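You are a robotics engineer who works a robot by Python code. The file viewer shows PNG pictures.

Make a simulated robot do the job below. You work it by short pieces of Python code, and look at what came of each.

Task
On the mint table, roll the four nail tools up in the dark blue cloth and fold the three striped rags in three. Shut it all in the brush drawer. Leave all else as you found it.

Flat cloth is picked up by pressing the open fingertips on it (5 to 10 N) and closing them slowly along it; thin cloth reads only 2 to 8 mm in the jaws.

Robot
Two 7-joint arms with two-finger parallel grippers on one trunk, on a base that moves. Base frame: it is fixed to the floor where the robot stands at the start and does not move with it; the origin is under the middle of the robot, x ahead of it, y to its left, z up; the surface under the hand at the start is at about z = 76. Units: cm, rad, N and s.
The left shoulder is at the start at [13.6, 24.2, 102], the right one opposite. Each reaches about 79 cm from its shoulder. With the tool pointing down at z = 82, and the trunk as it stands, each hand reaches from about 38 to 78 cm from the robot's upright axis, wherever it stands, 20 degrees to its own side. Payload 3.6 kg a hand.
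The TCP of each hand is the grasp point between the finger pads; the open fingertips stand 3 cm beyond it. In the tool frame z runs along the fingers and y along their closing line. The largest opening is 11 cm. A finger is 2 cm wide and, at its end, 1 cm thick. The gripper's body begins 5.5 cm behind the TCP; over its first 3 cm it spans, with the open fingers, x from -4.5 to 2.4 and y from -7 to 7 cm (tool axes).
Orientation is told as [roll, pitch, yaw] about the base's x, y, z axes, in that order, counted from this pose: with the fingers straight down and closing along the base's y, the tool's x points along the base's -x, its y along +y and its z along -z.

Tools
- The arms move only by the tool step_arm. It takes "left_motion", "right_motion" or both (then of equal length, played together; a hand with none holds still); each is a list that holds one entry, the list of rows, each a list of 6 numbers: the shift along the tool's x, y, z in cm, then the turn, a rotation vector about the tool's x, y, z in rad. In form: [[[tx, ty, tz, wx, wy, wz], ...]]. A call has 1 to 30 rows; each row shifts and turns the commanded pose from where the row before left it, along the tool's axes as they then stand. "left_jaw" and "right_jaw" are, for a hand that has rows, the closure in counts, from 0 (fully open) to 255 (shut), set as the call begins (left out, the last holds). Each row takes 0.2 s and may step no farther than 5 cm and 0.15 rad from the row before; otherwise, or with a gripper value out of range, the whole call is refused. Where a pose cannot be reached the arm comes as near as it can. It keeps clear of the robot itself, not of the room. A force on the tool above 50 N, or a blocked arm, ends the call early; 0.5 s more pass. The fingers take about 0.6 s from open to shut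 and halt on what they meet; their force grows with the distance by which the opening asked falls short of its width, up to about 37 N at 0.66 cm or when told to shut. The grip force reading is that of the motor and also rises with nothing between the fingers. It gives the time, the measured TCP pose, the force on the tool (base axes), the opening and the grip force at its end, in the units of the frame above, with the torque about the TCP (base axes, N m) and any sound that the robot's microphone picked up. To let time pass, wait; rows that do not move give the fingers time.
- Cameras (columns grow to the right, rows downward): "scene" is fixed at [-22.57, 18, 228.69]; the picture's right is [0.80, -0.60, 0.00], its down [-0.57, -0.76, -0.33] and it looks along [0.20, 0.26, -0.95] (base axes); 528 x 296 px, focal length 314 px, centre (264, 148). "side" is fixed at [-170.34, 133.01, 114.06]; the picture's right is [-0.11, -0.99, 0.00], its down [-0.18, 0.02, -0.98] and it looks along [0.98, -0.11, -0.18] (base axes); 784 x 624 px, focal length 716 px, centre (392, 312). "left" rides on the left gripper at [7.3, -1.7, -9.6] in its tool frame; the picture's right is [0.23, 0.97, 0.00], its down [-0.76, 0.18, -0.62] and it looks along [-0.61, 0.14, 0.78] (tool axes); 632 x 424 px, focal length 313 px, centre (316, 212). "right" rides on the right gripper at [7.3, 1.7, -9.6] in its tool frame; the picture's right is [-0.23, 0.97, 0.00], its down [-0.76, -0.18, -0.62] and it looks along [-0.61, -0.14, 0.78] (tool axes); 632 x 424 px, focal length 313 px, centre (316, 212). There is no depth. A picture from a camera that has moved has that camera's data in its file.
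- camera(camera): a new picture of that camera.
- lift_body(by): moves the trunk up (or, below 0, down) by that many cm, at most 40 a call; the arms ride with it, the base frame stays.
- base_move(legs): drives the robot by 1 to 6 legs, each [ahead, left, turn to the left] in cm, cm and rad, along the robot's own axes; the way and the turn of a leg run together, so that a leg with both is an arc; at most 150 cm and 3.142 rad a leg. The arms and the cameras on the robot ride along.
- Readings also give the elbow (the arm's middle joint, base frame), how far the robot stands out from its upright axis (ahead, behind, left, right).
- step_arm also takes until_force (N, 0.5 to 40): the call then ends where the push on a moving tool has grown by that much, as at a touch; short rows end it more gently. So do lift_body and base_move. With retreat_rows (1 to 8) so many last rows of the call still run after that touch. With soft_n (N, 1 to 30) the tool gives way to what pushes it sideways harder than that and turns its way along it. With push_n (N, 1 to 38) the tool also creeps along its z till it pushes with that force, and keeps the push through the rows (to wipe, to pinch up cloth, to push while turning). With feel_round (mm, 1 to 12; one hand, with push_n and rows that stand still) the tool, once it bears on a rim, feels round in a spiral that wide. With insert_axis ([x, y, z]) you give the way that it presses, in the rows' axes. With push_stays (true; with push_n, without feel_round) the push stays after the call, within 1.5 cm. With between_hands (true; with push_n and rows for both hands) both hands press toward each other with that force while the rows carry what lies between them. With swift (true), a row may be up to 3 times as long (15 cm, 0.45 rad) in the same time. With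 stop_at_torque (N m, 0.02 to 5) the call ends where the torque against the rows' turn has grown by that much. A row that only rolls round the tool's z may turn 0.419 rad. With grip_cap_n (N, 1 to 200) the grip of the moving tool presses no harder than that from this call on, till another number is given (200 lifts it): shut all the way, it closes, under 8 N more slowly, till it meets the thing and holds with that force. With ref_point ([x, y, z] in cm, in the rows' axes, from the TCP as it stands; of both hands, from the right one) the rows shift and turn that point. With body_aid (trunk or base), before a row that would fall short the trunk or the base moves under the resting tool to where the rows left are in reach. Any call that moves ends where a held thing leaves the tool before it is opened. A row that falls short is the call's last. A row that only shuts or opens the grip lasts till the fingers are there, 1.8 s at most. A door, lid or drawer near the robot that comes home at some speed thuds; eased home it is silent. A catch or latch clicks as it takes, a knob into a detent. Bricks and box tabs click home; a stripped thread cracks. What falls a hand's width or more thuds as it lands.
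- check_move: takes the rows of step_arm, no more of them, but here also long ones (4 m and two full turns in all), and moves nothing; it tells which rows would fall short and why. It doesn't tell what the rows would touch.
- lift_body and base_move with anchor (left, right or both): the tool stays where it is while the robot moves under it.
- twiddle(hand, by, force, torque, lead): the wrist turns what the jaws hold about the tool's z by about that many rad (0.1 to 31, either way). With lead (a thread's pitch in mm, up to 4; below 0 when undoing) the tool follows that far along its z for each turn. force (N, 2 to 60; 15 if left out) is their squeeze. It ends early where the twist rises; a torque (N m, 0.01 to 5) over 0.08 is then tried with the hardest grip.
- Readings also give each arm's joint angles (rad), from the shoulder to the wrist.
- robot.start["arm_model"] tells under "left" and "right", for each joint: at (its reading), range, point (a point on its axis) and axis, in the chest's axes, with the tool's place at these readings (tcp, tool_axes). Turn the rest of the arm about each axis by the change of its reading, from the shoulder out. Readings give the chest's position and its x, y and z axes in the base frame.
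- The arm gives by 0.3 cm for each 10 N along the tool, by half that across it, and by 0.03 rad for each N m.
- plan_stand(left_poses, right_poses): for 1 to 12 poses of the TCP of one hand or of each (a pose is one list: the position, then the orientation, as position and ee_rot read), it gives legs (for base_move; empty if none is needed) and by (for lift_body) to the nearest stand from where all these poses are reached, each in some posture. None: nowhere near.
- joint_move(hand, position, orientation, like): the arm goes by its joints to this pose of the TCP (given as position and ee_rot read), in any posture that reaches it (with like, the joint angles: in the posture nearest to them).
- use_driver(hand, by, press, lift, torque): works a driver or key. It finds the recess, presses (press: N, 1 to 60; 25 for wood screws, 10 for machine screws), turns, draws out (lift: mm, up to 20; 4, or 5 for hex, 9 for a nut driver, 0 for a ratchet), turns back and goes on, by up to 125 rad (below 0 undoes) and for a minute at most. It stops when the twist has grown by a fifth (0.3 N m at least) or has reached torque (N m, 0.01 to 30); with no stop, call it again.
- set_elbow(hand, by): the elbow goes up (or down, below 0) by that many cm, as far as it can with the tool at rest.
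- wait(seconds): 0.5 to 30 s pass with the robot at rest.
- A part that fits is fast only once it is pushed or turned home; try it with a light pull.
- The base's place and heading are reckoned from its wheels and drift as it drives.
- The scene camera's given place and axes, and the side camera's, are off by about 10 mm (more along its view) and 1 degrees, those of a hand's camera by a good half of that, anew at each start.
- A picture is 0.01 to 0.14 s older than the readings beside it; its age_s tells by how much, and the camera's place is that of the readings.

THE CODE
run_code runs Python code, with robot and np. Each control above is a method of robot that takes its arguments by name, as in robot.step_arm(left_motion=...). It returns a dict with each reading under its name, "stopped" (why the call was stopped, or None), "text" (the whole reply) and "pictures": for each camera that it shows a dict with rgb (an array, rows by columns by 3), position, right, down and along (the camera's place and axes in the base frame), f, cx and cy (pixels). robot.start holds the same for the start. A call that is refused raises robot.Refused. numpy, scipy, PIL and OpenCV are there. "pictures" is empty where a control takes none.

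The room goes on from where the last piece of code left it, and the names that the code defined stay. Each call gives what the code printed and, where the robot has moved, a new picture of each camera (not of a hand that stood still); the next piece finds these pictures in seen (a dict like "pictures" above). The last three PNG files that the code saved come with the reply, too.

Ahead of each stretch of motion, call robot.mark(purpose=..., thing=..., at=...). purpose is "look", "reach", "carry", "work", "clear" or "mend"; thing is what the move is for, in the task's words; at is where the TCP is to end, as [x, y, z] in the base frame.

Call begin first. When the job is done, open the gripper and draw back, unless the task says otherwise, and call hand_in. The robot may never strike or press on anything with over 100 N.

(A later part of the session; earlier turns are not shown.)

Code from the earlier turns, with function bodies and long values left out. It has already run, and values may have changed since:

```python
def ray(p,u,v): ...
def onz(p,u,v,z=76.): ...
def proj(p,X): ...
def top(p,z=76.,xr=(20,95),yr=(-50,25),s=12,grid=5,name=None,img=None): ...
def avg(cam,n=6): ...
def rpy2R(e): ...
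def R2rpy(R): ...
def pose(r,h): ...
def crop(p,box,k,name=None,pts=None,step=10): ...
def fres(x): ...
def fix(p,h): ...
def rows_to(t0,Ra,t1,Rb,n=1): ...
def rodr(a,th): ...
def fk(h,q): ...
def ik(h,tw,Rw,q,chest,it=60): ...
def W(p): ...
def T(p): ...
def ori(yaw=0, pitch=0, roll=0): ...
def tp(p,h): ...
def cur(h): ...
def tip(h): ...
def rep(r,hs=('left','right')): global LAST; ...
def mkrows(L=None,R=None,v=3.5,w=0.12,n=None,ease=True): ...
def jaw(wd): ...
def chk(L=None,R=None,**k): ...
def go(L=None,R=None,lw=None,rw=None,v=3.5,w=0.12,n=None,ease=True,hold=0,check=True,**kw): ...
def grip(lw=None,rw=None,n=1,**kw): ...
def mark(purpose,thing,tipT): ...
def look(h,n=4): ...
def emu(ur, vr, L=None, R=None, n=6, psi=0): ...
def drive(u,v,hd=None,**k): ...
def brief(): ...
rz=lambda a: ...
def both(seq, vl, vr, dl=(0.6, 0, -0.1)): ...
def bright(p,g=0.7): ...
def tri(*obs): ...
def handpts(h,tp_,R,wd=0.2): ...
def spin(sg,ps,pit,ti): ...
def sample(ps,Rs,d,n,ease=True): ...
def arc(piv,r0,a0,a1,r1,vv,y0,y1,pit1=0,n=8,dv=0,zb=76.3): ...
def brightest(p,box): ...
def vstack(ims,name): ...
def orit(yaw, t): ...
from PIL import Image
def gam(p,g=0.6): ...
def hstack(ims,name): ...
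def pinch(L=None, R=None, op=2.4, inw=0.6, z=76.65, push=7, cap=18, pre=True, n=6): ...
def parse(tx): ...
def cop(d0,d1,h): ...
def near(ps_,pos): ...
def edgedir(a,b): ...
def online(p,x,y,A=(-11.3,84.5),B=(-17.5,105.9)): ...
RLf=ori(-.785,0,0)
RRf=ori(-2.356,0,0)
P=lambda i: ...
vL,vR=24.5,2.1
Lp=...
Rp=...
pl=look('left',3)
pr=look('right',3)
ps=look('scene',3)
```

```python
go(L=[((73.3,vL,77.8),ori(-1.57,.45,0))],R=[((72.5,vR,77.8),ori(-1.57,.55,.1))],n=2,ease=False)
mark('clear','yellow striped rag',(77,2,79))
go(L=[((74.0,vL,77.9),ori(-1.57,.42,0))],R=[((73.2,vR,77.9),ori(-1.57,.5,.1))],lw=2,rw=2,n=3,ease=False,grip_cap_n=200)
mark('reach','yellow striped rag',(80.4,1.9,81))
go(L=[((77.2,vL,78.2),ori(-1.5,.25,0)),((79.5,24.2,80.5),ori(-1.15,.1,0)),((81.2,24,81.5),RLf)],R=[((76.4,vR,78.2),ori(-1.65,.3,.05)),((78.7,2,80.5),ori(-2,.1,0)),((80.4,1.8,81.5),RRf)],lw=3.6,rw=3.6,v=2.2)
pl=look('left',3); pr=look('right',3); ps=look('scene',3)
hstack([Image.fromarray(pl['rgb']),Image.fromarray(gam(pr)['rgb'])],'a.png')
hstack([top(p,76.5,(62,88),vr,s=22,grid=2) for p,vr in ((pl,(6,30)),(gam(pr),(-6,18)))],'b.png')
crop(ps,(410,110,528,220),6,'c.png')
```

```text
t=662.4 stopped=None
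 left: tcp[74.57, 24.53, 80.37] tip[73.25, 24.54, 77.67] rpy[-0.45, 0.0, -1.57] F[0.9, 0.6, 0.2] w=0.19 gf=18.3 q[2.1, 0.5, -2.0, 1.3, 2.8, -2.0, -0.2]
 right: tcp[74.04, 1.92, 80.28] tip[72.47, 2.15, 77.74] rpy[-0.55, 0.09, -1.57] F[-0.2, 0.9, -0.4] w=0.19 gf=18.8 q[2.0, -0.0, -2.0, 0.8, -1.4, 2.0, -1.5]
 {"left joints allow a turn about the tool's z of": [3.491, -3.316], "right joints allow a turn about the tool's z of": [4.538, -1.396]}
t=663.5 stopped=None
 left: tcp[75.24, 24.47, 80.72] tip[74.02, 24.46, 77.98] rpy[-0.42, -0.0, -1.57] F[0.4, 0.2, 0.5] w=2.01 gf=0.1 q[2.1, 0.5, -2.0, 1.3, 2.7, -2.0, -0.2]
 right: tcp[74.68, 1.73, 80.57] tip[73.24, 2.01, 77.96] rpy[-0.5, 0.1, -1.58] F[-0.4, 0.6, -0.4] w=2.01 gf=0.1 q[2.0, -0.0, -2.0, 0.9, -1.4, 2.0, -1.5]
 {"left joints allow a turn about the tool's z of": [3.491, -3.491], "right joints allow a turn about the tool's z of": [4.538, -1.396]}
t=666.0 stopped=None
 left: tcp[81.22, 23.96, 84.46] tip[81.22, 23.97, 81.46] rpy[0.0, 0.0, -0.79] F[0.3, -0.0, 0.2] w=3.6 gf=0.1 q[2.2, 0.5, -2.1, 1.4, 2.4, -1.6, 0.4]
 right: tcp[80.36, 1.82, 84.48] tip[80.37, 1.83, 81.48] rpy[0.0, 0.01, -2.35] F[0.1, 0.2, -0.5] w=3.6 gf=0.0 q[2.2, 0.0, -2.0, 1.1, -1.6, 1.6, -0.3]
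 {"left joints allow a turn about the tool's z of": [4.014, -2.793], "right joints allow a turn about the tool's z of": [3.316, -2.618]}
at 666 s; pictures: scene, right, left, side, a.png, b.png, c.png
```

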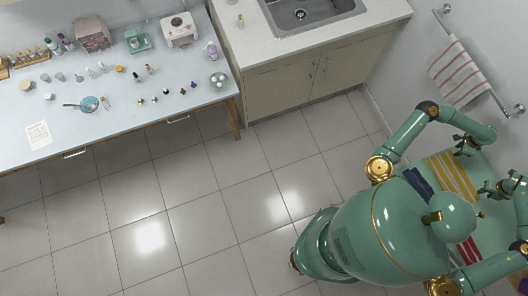

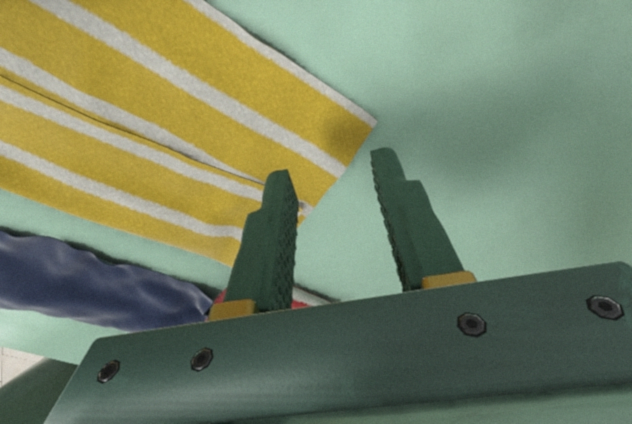

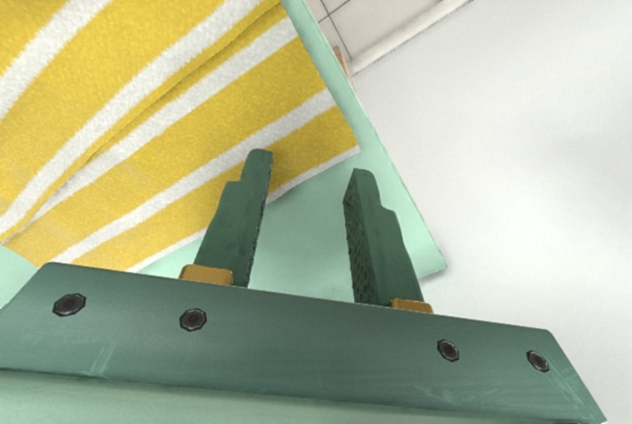

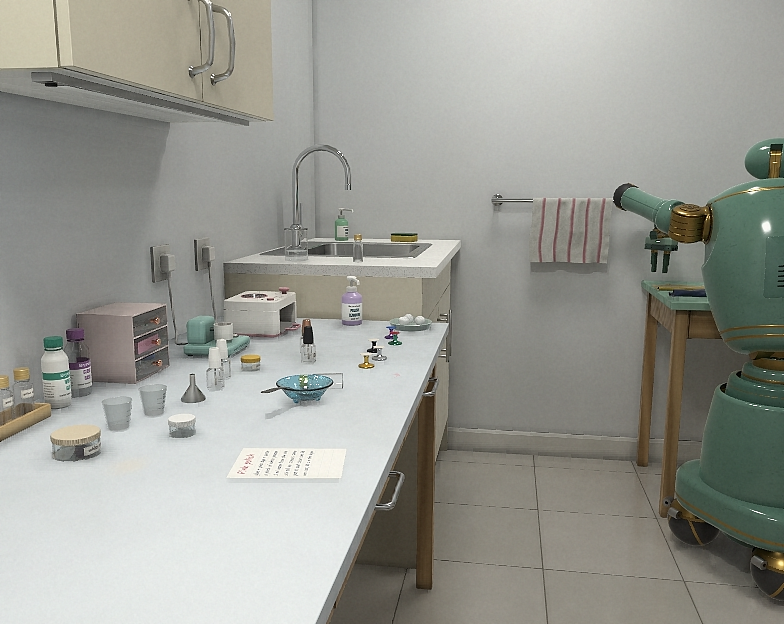

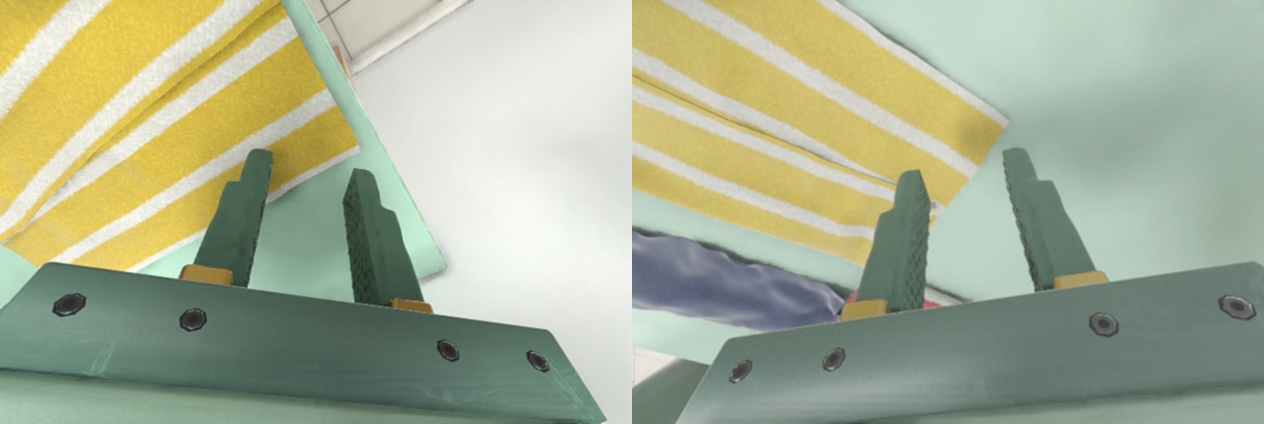

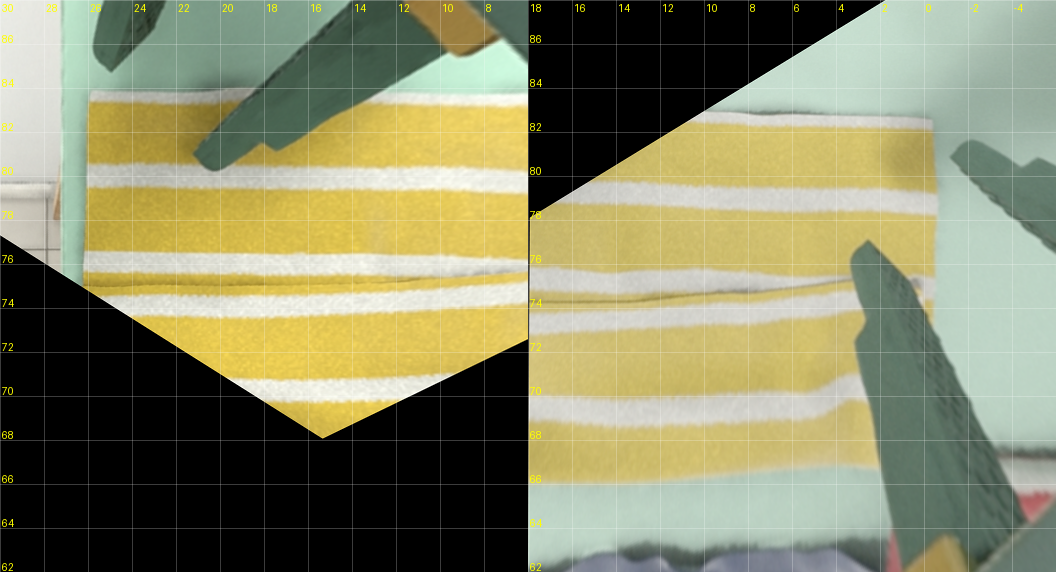

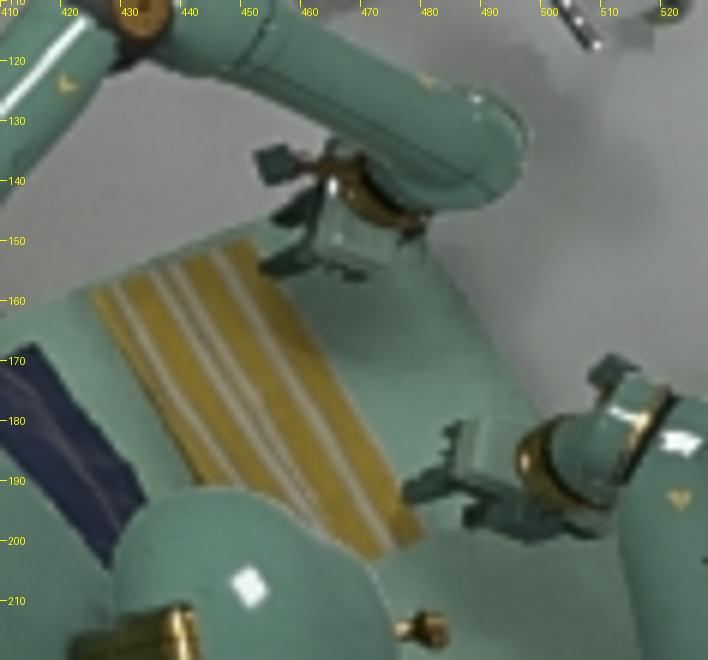

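```python
mark('reach','yellow striped rag',(80.4,1.9,76.65))
pinch(L=((81.55,23.7),RLf,(-1,-1)),R=((80.4,1.9),RRf,(-1,1)),op=3.6,inw=0.6,push=8,pre=True)
r=robot.wait(seconds=0.5); rep(r,['left','right'])
pl=look('left',3); pr=look('right',3)
hstack([Image.fromarray(pl['rgb']),Image.fromarray(gam(pr)['rgb'])],'a.png')
hstack([top(p,76.5,(62,88),vr,s=22,grid=2) for p,vr in ((pl,(6,30)),(gam(pr),(-6,18)))],'b.png')
```

```text
t=667.4 stopped=None
 left: tcp[81.54, 23.67, 79.61] tip[81.55, 23.68, 76.61] rpy[0.0, 0.0, -0.79] F[0.6, 0.4, 0.4] w=3.6 gf=0.0 q[2.1, 0.5, -2.1, 1.4, 2.3, -1.5, 0.4]
 right: tcp[80.37, 1.94, 79.64] tip[80.37, 1.94, 76.64] rpy[-0.0, -0.0, -2.35] F[0.0, 0.3, -0.1] w=3.6 gf=0.0 q[2.1, 0.0, -2.1, 1.1, -1.6, 1.5, -0.3]
 {"left joints allow a turn about the tool's z of": [3.665, -2.793], "right joints allow a turn about the tool's z of": [3.142, -2.618]}
t=668.1 stopped=None
 left: tcp[81.49, 23.7, 79.46] tip[81.5, 23.71, 76.46] rpy[0.0, -0.0, -0.79] F[-0.3, 1.0, 7.1] w=3.6 gf=0.1 q[2.1, 0.5, -2.1, 1.4, 2.3, -1.5, 0.4]
 right: tcp[80.33, 1.93, 79.42] tip[80.34, 1.93, 76.42] rpy[0.0, 0.0, -2.35] F[-1.5, -0.7, 10.0] w=3.6 gf=0.1 q[2.1, 0.0, -2.1, 1.1, -1.6, 1.5, -0.3]
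 {'left_mean force': [0.17, 0.36, 3.84], 'right_mean force': [-0.19, 0.16, 3.2], "left joints allow a turn about the tool's z of": [3.665, -2.793], "right joints allow a turn about the tool's z of": [3.142, -2.618]}
t=670.6 stopped=None
 left: tcp[81.09, 23.2, 79.47] tip[81.11, 23.19, 76.47] rpy[0.0, -0.01, -0.78] F[0.7, -1.3, 6.6] w=0.19 gf=20.1 q[2.1, 0.5, -2.1, 1.4, 2.3, -1.5, 0.4]
 right: tcp[79.94, 2.4, 79.41] tip[79.93, 2.4, 76.41] rpy[-0.0, 0.0, -2.35] F[-0.2, 1.4, 8.9] w=0.25 gf=19.4 q[2.1, 0.0, -2.0, 1.1, -1.6, 1.5, -0.3]
 {'left_mean force': [0.7, -0.49, 7.37], 'right_mean force': [0.6, 0.64, 8.41], "left joints allow a turn about the tool's z of": [3.665, -2.793], "right joints allow a turn about the tool's z of": [3.142, -2.618]}
t=671.1 stopped=None
 left: tcp[81.1, 23.2, 79.47] tip[81.12, 23.19, 76.47] rpy[0.0, -0.01, -0.78] F[0.8, -1.5, 6.6] w=0.19 gf=19.9 q[2.1, 0.5, -2.1, 1.4, 2.3, -1.5, 0.4]
 right: tcp[79.94, 2.4, 79.41] tip[79.94, 2.4, 76.41] rpy[-0.0, 0.0, -2.35] F[-0.2, 1.1, 8.7] w=0.25 gf=18.7 q[2.1, 0.0, -2.0, 1.1, -1.6, 1.5, -0.3]
 {'left_mean force': [0.42, -1.55, 6.63], 'right_mean force': [0.2, 1.33, 8.97]}
at 671 s; pictures: scene, right, left, side, a.png, b.png
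```

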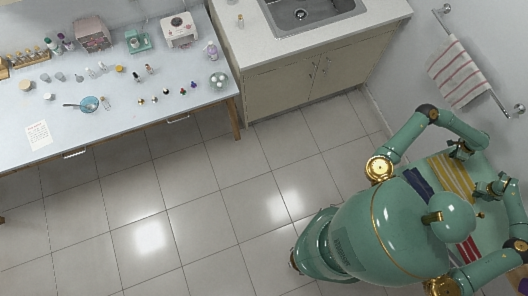

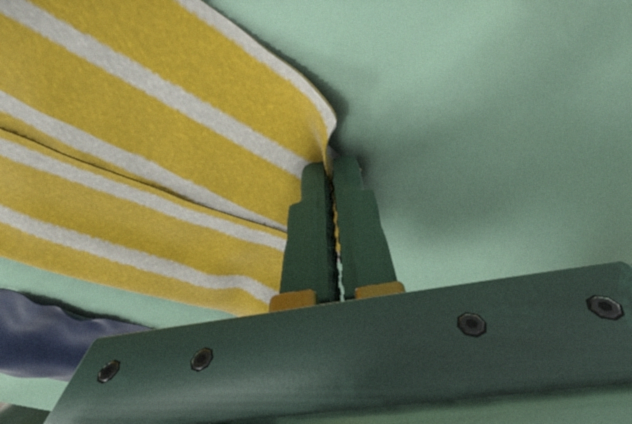

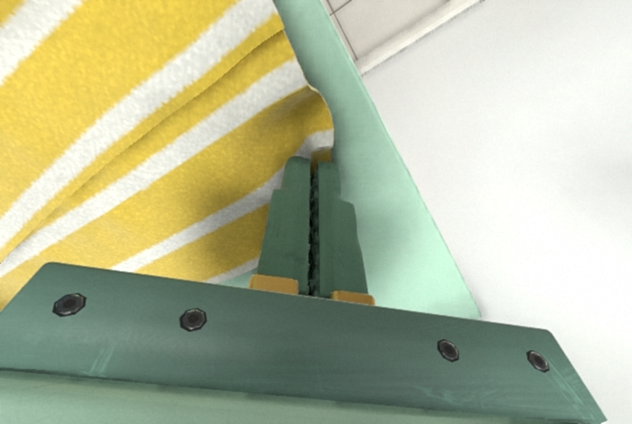

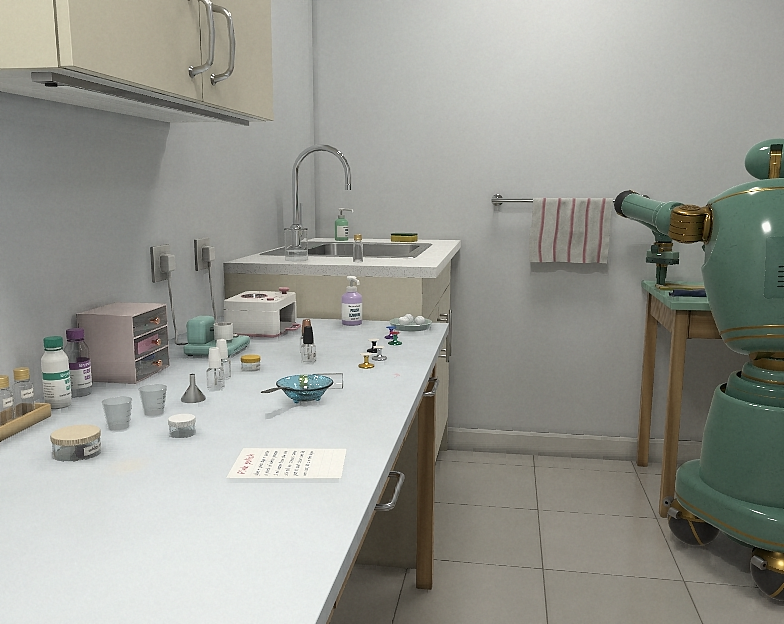

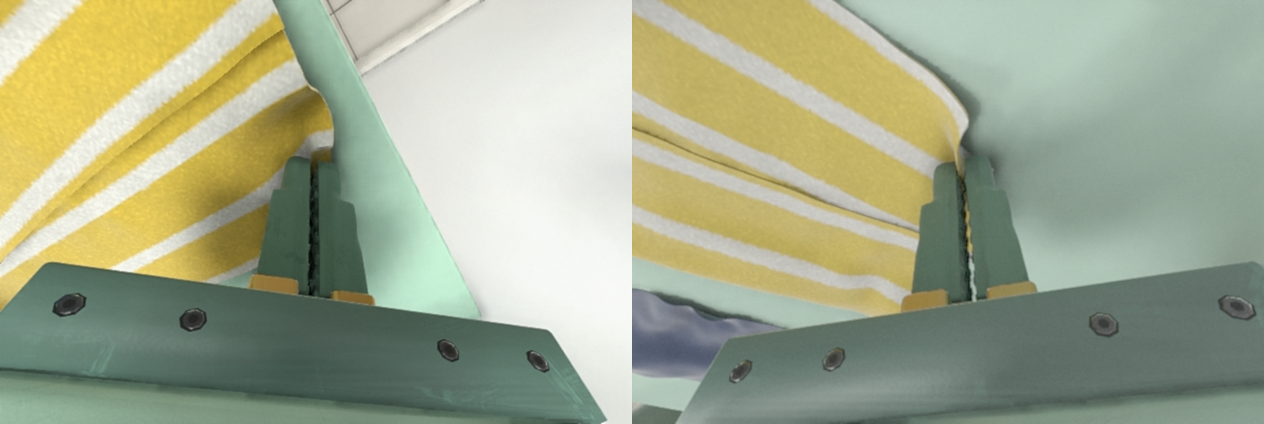

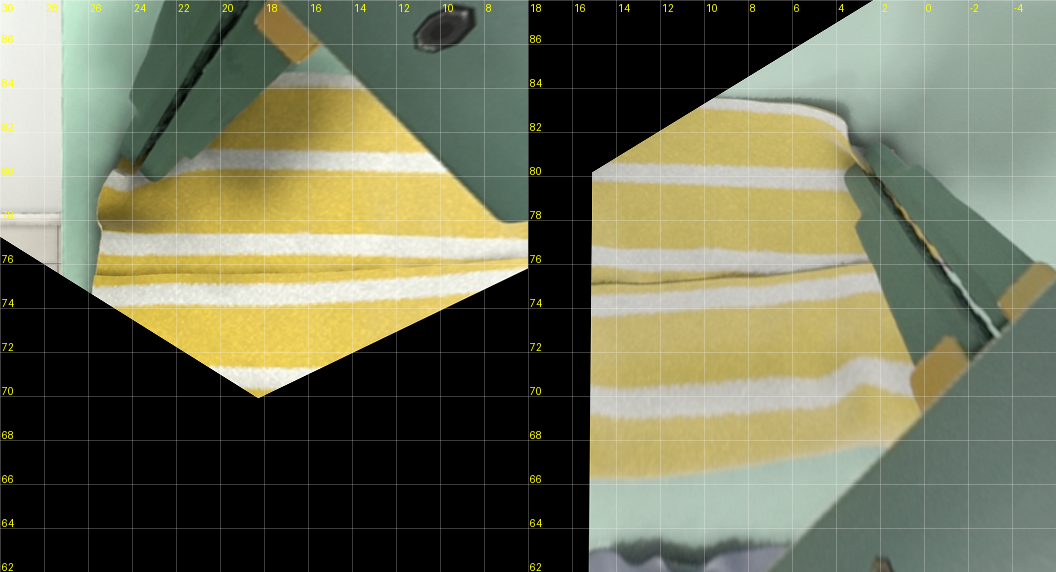

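```python
Lp=[((80.4,22.9,78.8),ori(-1.05)),((77.5,22.6,80.5),ori(-1.6)),((74.6,22.6,80.1),ori(-2.15)),((72.7,22.7,79.2),ori(-2.45))]
Rp=[((79.3,2.8,78.8),ori(-2.1)),((76.5,3.2,80.5),ori(-1.55)),((73.6,3.3,80.1),ori(-1.0)),((71.7,3.2,79.2),ori(-.7))]
mark('work','yellow striped rag',Rp[-1][0])
go(L=Lp,R=Rp,v=2,w=0.13)
pl=look('left',3); pr=look('right',3); ps=look('scene',3)
hstack([Image.fromarray(pl['rgb']),Image.fromarray(gam(pr)['rgb'])],'a.png')
hstack([top(p,76.8,(60,84),vr,s=22,grid=2) for p,vr in ((pl,(6,30)),(gam(pr),(-6,18)))],'b.png')
crop(ps,(410,110,528,220),6,'c.png')
```

```text
t=674.4 stopped=None
 left: tcp[72.78, 22.78, 81.84] tip[72.76, 22.78, 78.84] rpy[-0.01, -0.0, -2.45] F[0.3, -0.4, 0.0] w=0.15 gf=18.4 q[2.1, 0.7, -1.8, 1.8, 2.2, -1.7, -0.9]
 right: tcp[71.71, 3.16, 81.77] tip[71.71, 3.16, 78.77] rpy[-0.0, 0.0, -0.7] F[0.5, 0.5, -0.3] w=0.25 gf=18.5 q[2.2, 0.1, -2.0, 1.5, -1.6, 1.4, -1.6]
 {"left joints allow a turn about the tool's z of": [2.793, -4.189], "right joints allow a turn about the tool's z of": [4.538, -1.396]}
at 675 s; pictures: scene, right, left, side, a.png, b.png, c.png
```

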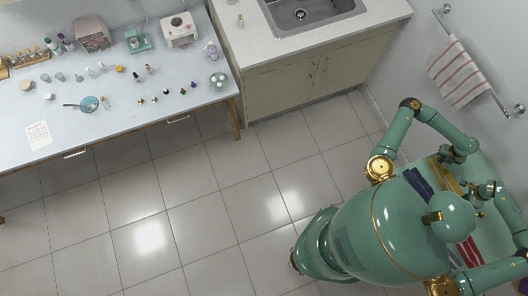

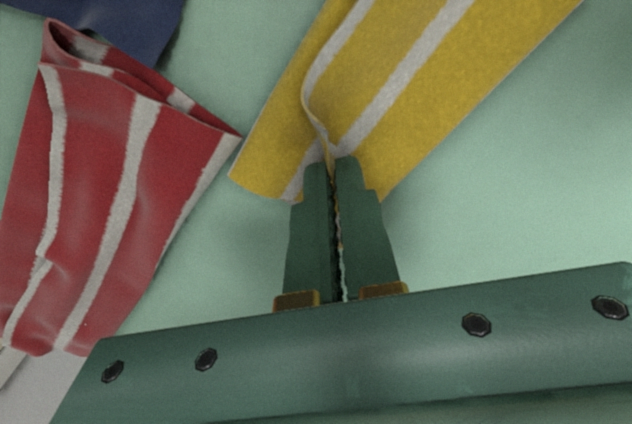

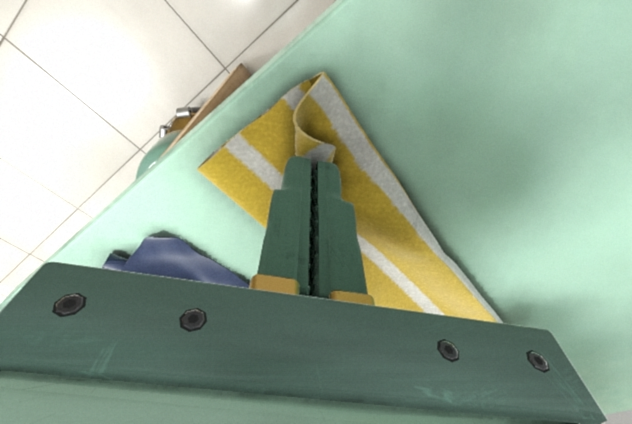

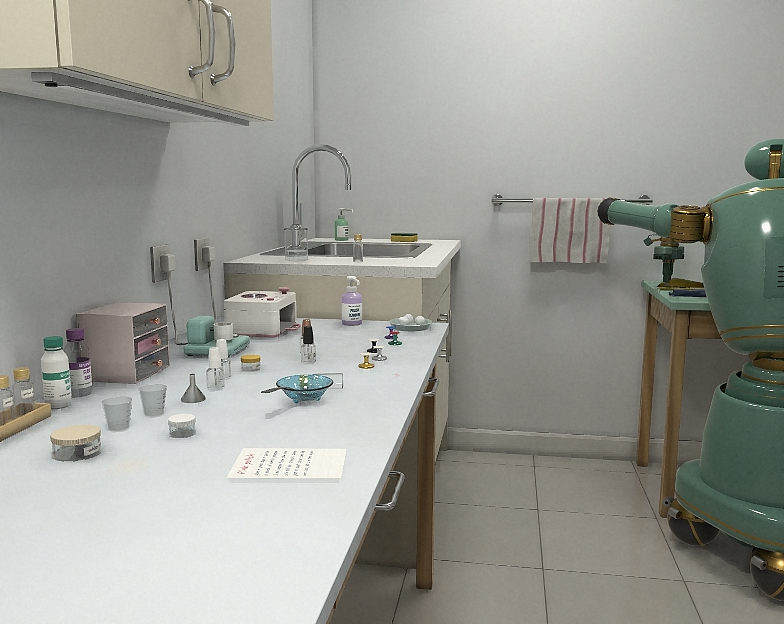

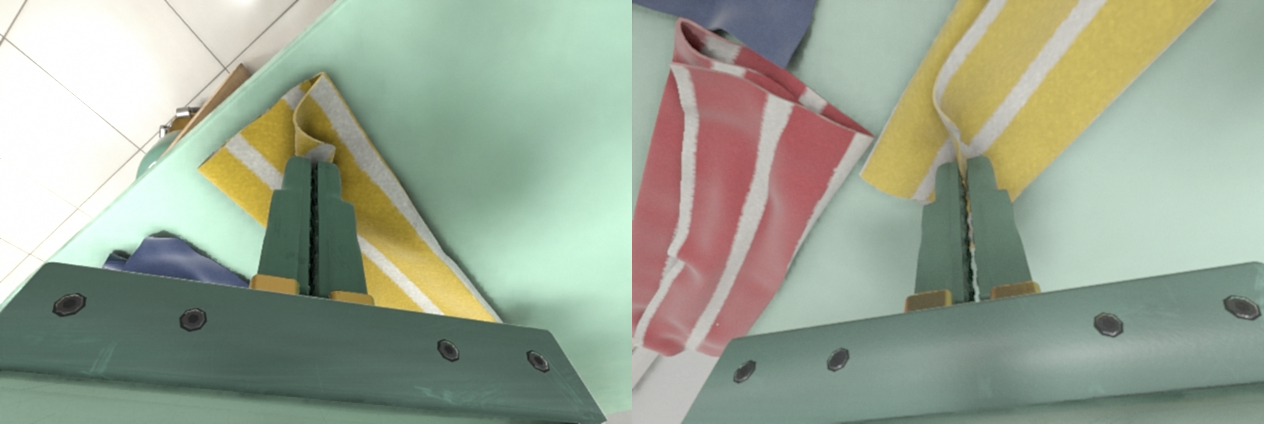

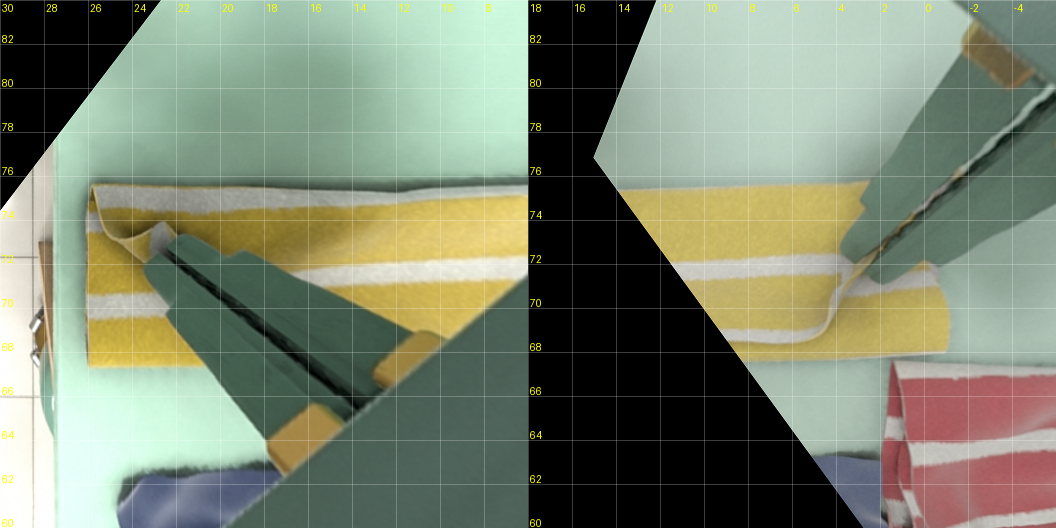

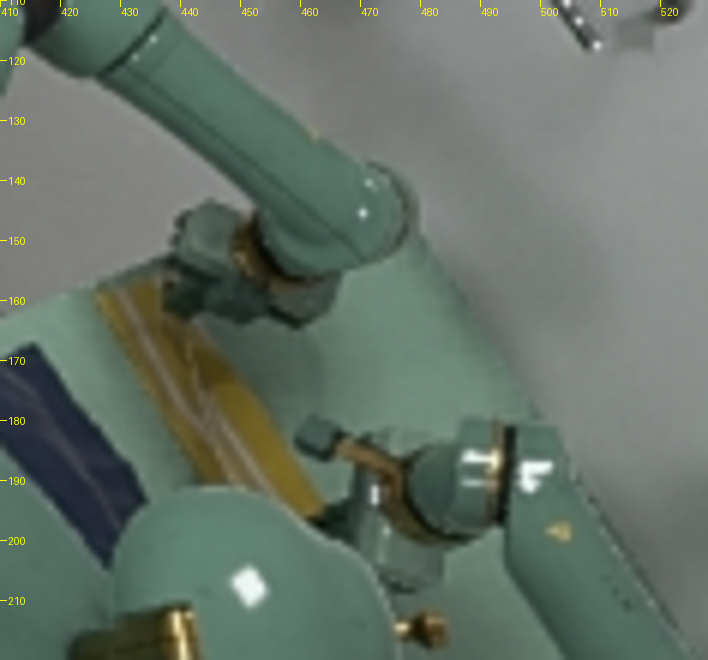

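```python
mark('clear','yellow striped rag',(67.5,-0.5,85))
go(L=[((71.7,23.8,79.0),None)],R=[((70.7,2.1,78.9),None)],lw=3.6,rw=3.6,n=3,ease=False,check=False,grip_cap_n=200)
go(L=[((69.3,25.6,78.7),None),((68,26,85),None)],R=[((67.7,-0.7,78.4),None),((67,-0.5,85),None)],v=2.2)
pl=look('left',3); pr=look('right',3); ps=look('scene',3)
hstack([Image.fromarray(pl['rgb']),Image.fromarray(gam(pr)['rgb'])],'a.png')
hstack([top(p,76.8,(60,84),vr,s=22,grid=2) for p,vr in ((pl,(-2,30)),(gam(pr),(-6,18)))],'b.png')
crop(ps,(410,110,528,220),6,'c.png')
```

```text
t=675.5 stopped=None
 left: tcp[71.68, 23.8, 81.96] tip[71.66, 23.8, 78.96] rpy[-0.01, -0.0, -2.45] F[0.7, 0.1, -0.1] w=3.56 gf=0.1 q[2.1, 0.8, -1.8, 1.9, 2.2, -1.7, -0.9]
 right: tcp[70.69, 2.15, 81.89] tip[70.68, 2.15, 78.89] rpy[-0.0, 0.0, -0.7] F[0.5, 0.4, 0.2] w=3.56 gf=0.0 q[2.2, 0.1, -2.0, 1.6, -1.6, 1.4, -1.5]
 {"left joints allow a turn about the tool's z of": [2.793, -4.189], "right joints allow a turn about the tool's z of": [4.538, -1.396]}
t=677.5 stopped=None
 left: tcp[67.95, 26.03, 88.12] tip[67.93, 26.02, 85.12] rpy[-0.0, -0.0, -2.45] F[-0.1, 0.2, 0.2] w=3.56 gf=0.1 q[2.2, 0.9, -1.8, 2.0, 2.3, -1.8, -0.8]
 right: tcp[67.02, -0.52, 88.02] tip[67.01, -0.53, 85.02] rpy[-0.0, 0.0, -0.7] F[0.1, 0.1, 0.0] w=3.56 gf=0.1 q[2.4, 0.3, -1.9, 1.8, -1.6, 1.5, -1.5]
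 {"left joints allow a turn about the tool's z of": [2.967, -4.189], "right joints allow a turn about the tool's z of": [4.538, -1.396]}
at 678 s; pictures: scene, right, left, side, a.png, b.png, c.png
```

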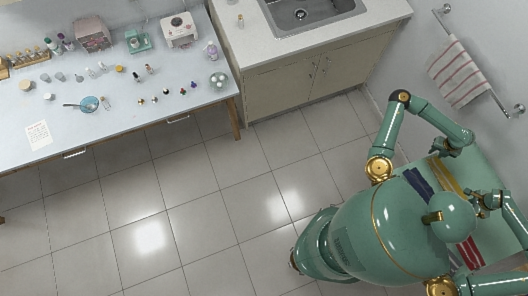

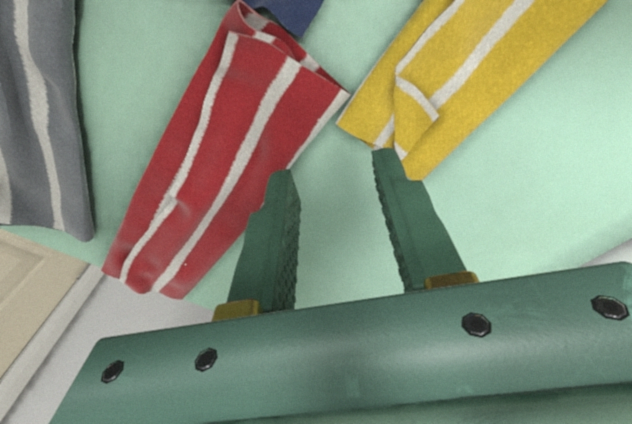

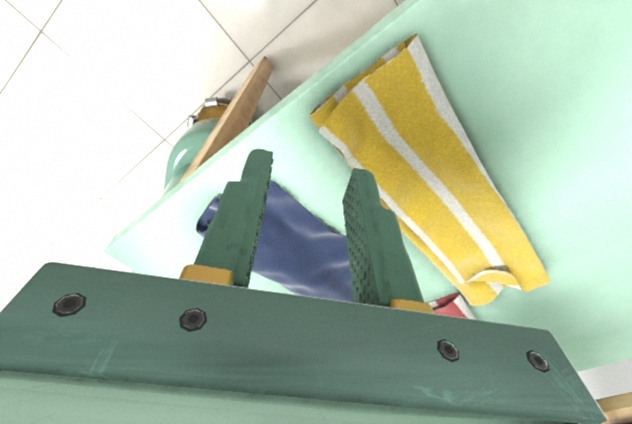

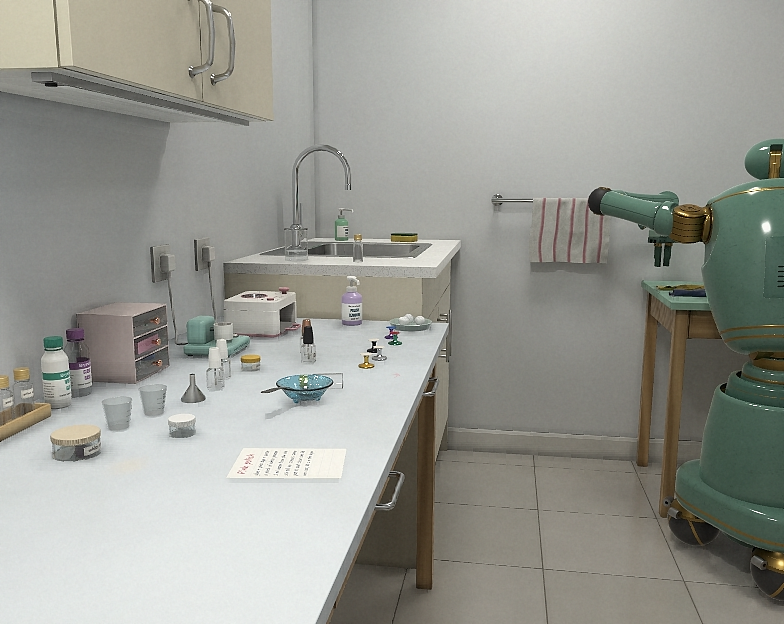

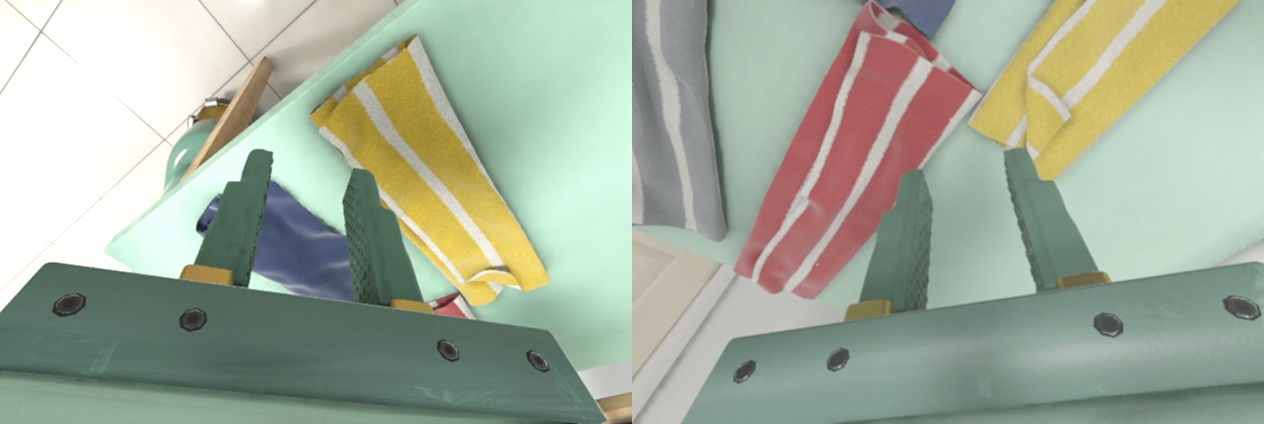

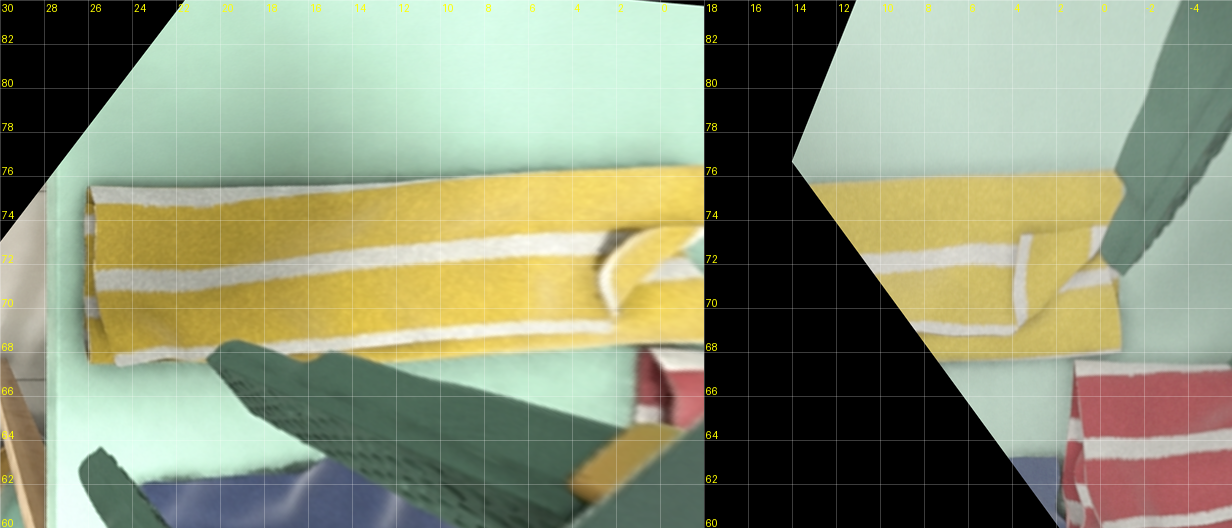

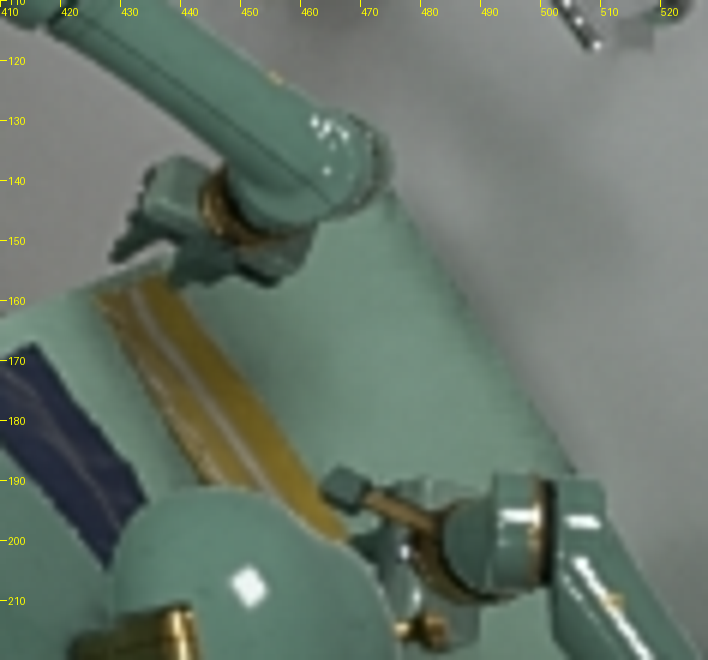

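```python
print('tip',tri((pl,519,287),(pr,438,119)))
print('fold end',tri((pl,467,282),(pr,396,74)))
print('arch',tri((pl,494,268),(pr,420,90)))
print('far fold corner',tri((pl,549,281),(pr,419,179)), 'near corner',tri((pl,473,304),(pr,337,123)))
hstack([crop(pl,(450,240,560,320),7),crop(gam(pr),(330,50,460,190),5)],'a.png')
```

```text
tip (array([72.79,  3.36, 79.54]), [0.84, 0.84])
fold end (array([69.27,  3.65, 77.62]), [0.49, 0.49])
arch (array([71.75,  3.73, 77.1 ]), [0.85, 0.85])
far fold corner (array([75.78, -0.55, 77.87]), [0.46, 0.46]) near corner (array([68.4 , -0.92, 77.25]), [0.46, 0.46])
at 678 s; pictures: a.png
```

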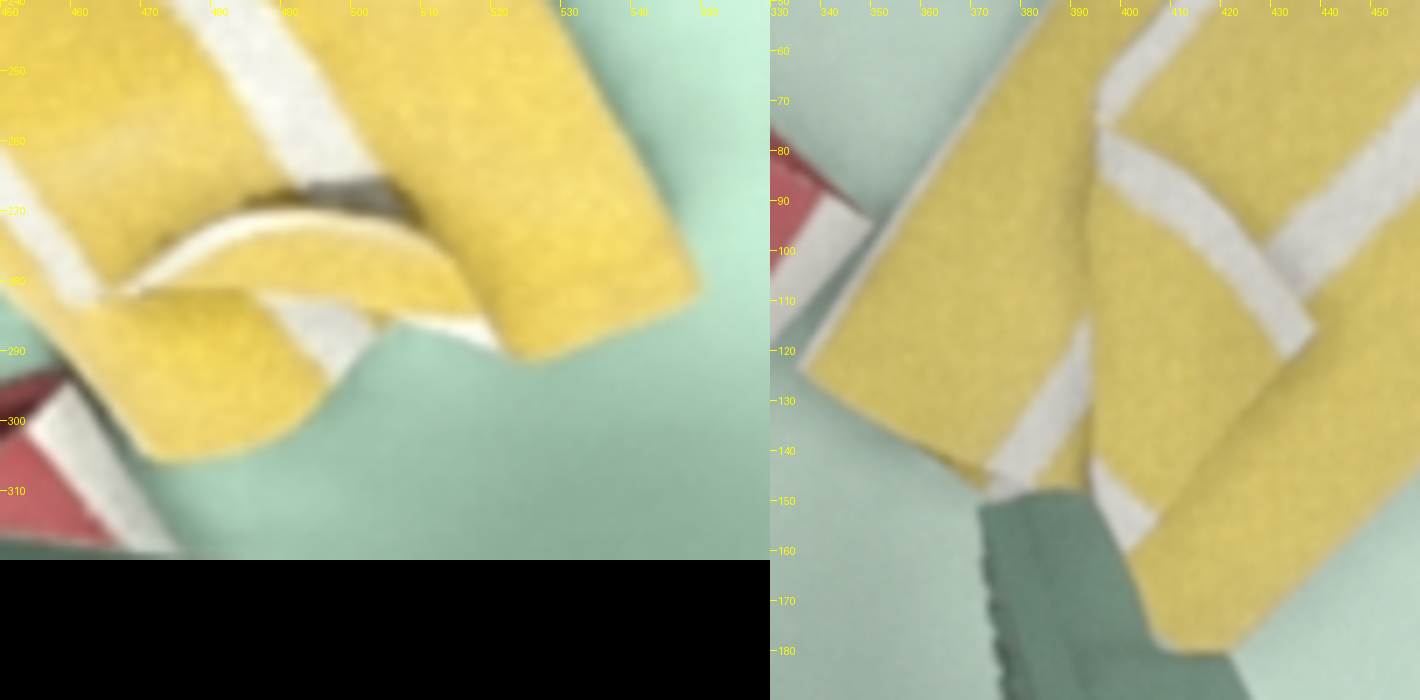

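```python
print('tip',tri((pl,507,272),(pr,438,117)))
mark('work','yellow striped rag',(67.6,-1.4,78))
go(R=[((73.3,5,82.5),None),((74.4,6.2,77.6),None),((71.5,2.2,77.7),None),((67.8,-1.5,78.1),None),((66.5,-1,85),None)],rw=0.8,v=2.2)
pl=look('left',3); pr=look('right',3)
hstack([crop(pl,(430,220,570,330),5),crop(gam(pr),(300,20,500,200),4)],'a.png')
top(gam(pr),76.8,(60,84),(-6,18),s=22,grid=2,name='b.png')
```

```text
tip (array([72.99,  3.46, 78.09]), [0.37, 0.37])
t=681.1 stopped=None
 right: tcp[66.51, -1.05, 88.02] tip[66.5, -1.05, 85.02] rpy[-0.0, 0.0, -0.7] F[0.1, 0.4, 0.1] w=0.81 gf=0.1 q[2.4, 0.3, -2.0, 1.8, -1.6, 1.5, -1.5]
 {"right joints allow a turn about the tool's z of": [4.538, -1.396]}
at 681 s; pictures: scene, right, side, a.png, b.png
```

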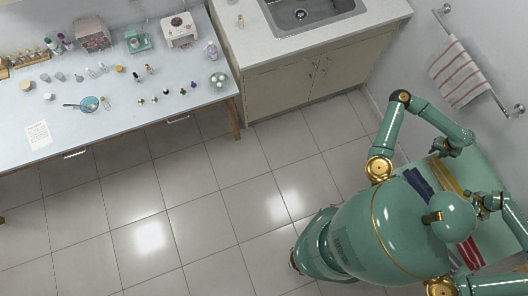

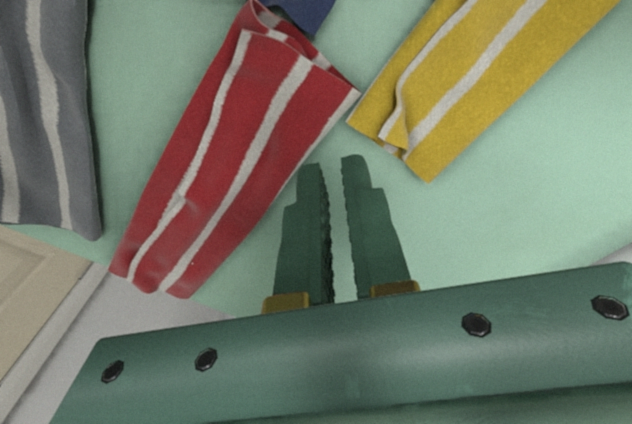

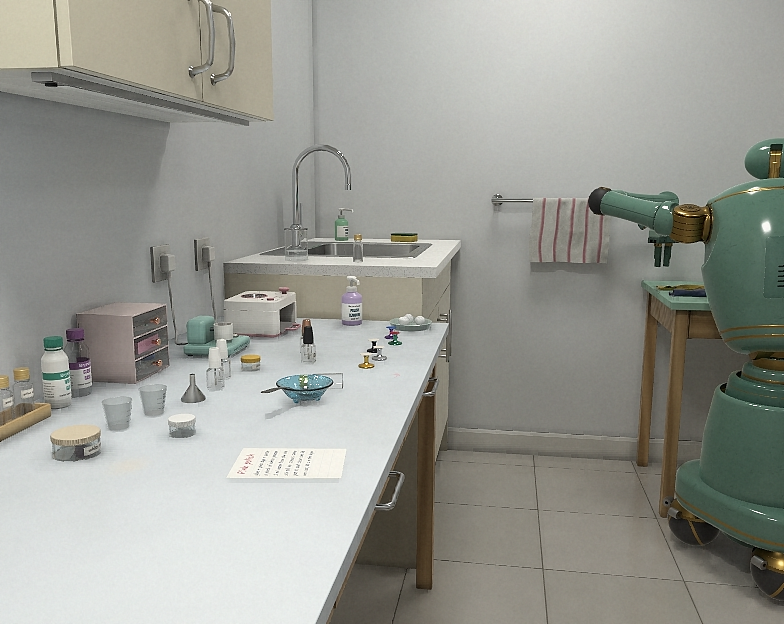

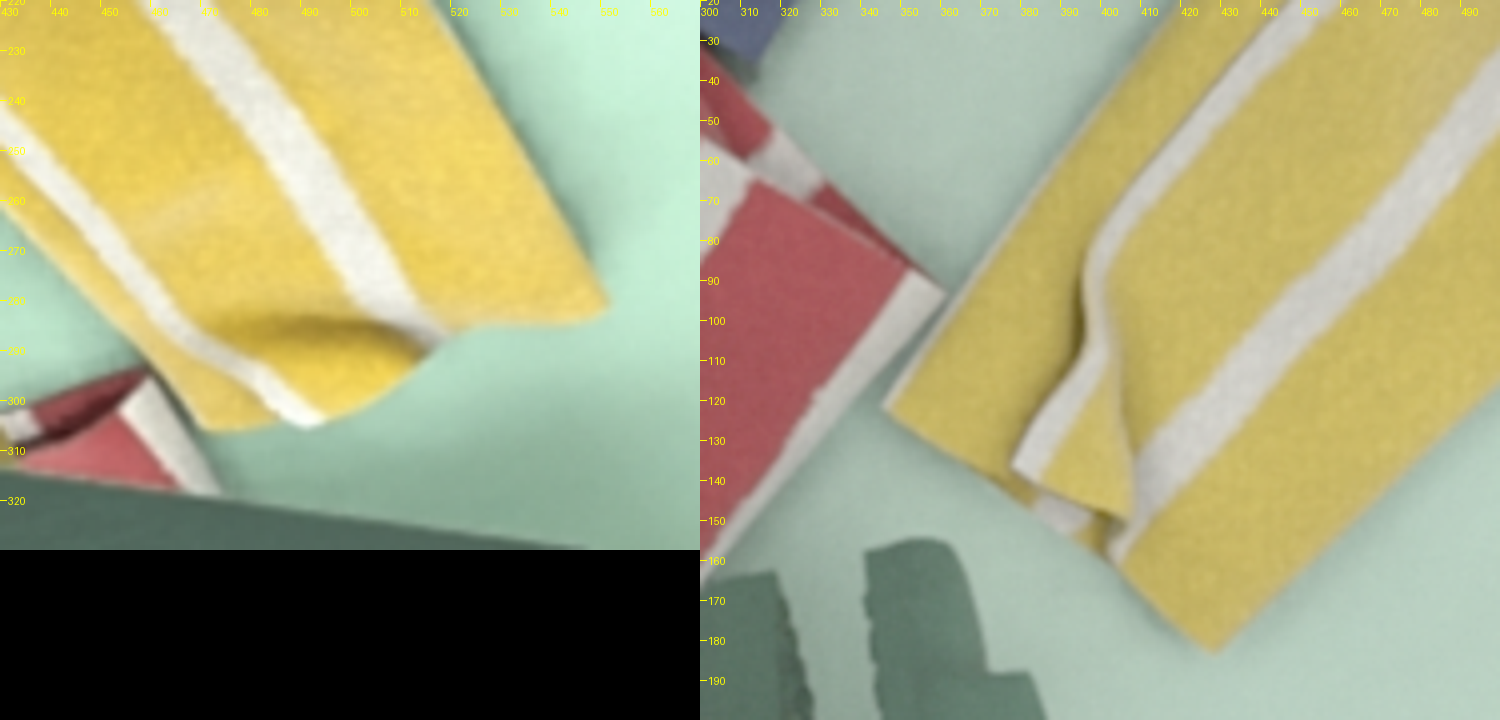

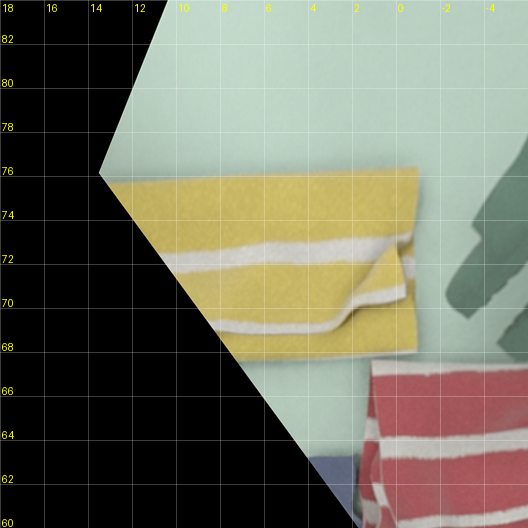

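```python
def short(t): return 'ok' if 'short' not in t else 'NO '+t[t.find('('):][:150]
for ur,vr in [(2,12),(2,6),(4,12)]:
    for pit in(-.2,-.35,-.5):
        print('yellow',ur,vr,pit,short(emu(ur,vr,L=[((71.6,24,76.6),ori(0,pit,0))],R=[((72,1.5,76.6),ori(0,pit,0))],n=14)))
for ur in(-12,-8,-4,0):
    for u in(27,36):
        print('place',ur,u,short(emu(ur,2,L=[((u+8,13,82),ori(0,0,0)),((u,13,66.5),ori(0,0,0))],R=[((u+8,-9,82),ori(0,0,0)),((u,-9,66.5),ori(0,0,0))],n=12)))
```

```text
yellow 2 12 -0.2 ok
yellow 2 12 -0.35 ok
yellow 2 12 -0.5 ok
yellow 2 6 -0.2 ok
yellow 2 6 -0.35 ok
yellow 2 6 -0.5 ok
yellow 4 12 -0.2 ok
yellow 4 12 -0.35 ok
yellow 4 12 -0.5 ok
place -12 27 ok
place -12 36 ok
place -8 27 ok
place -8 36 ok
place -4 27 ok
place -4 36 ok
place 0 27 NO (row 14: joint 4 at its end (1 is at the shoulder); short by 0.8 cm and 0.0 rad; the last pose is in reach with the trunk moved by 5.0 cm; with body_a
place 0 36 ok
at 681 s; pictures: scene, side
```

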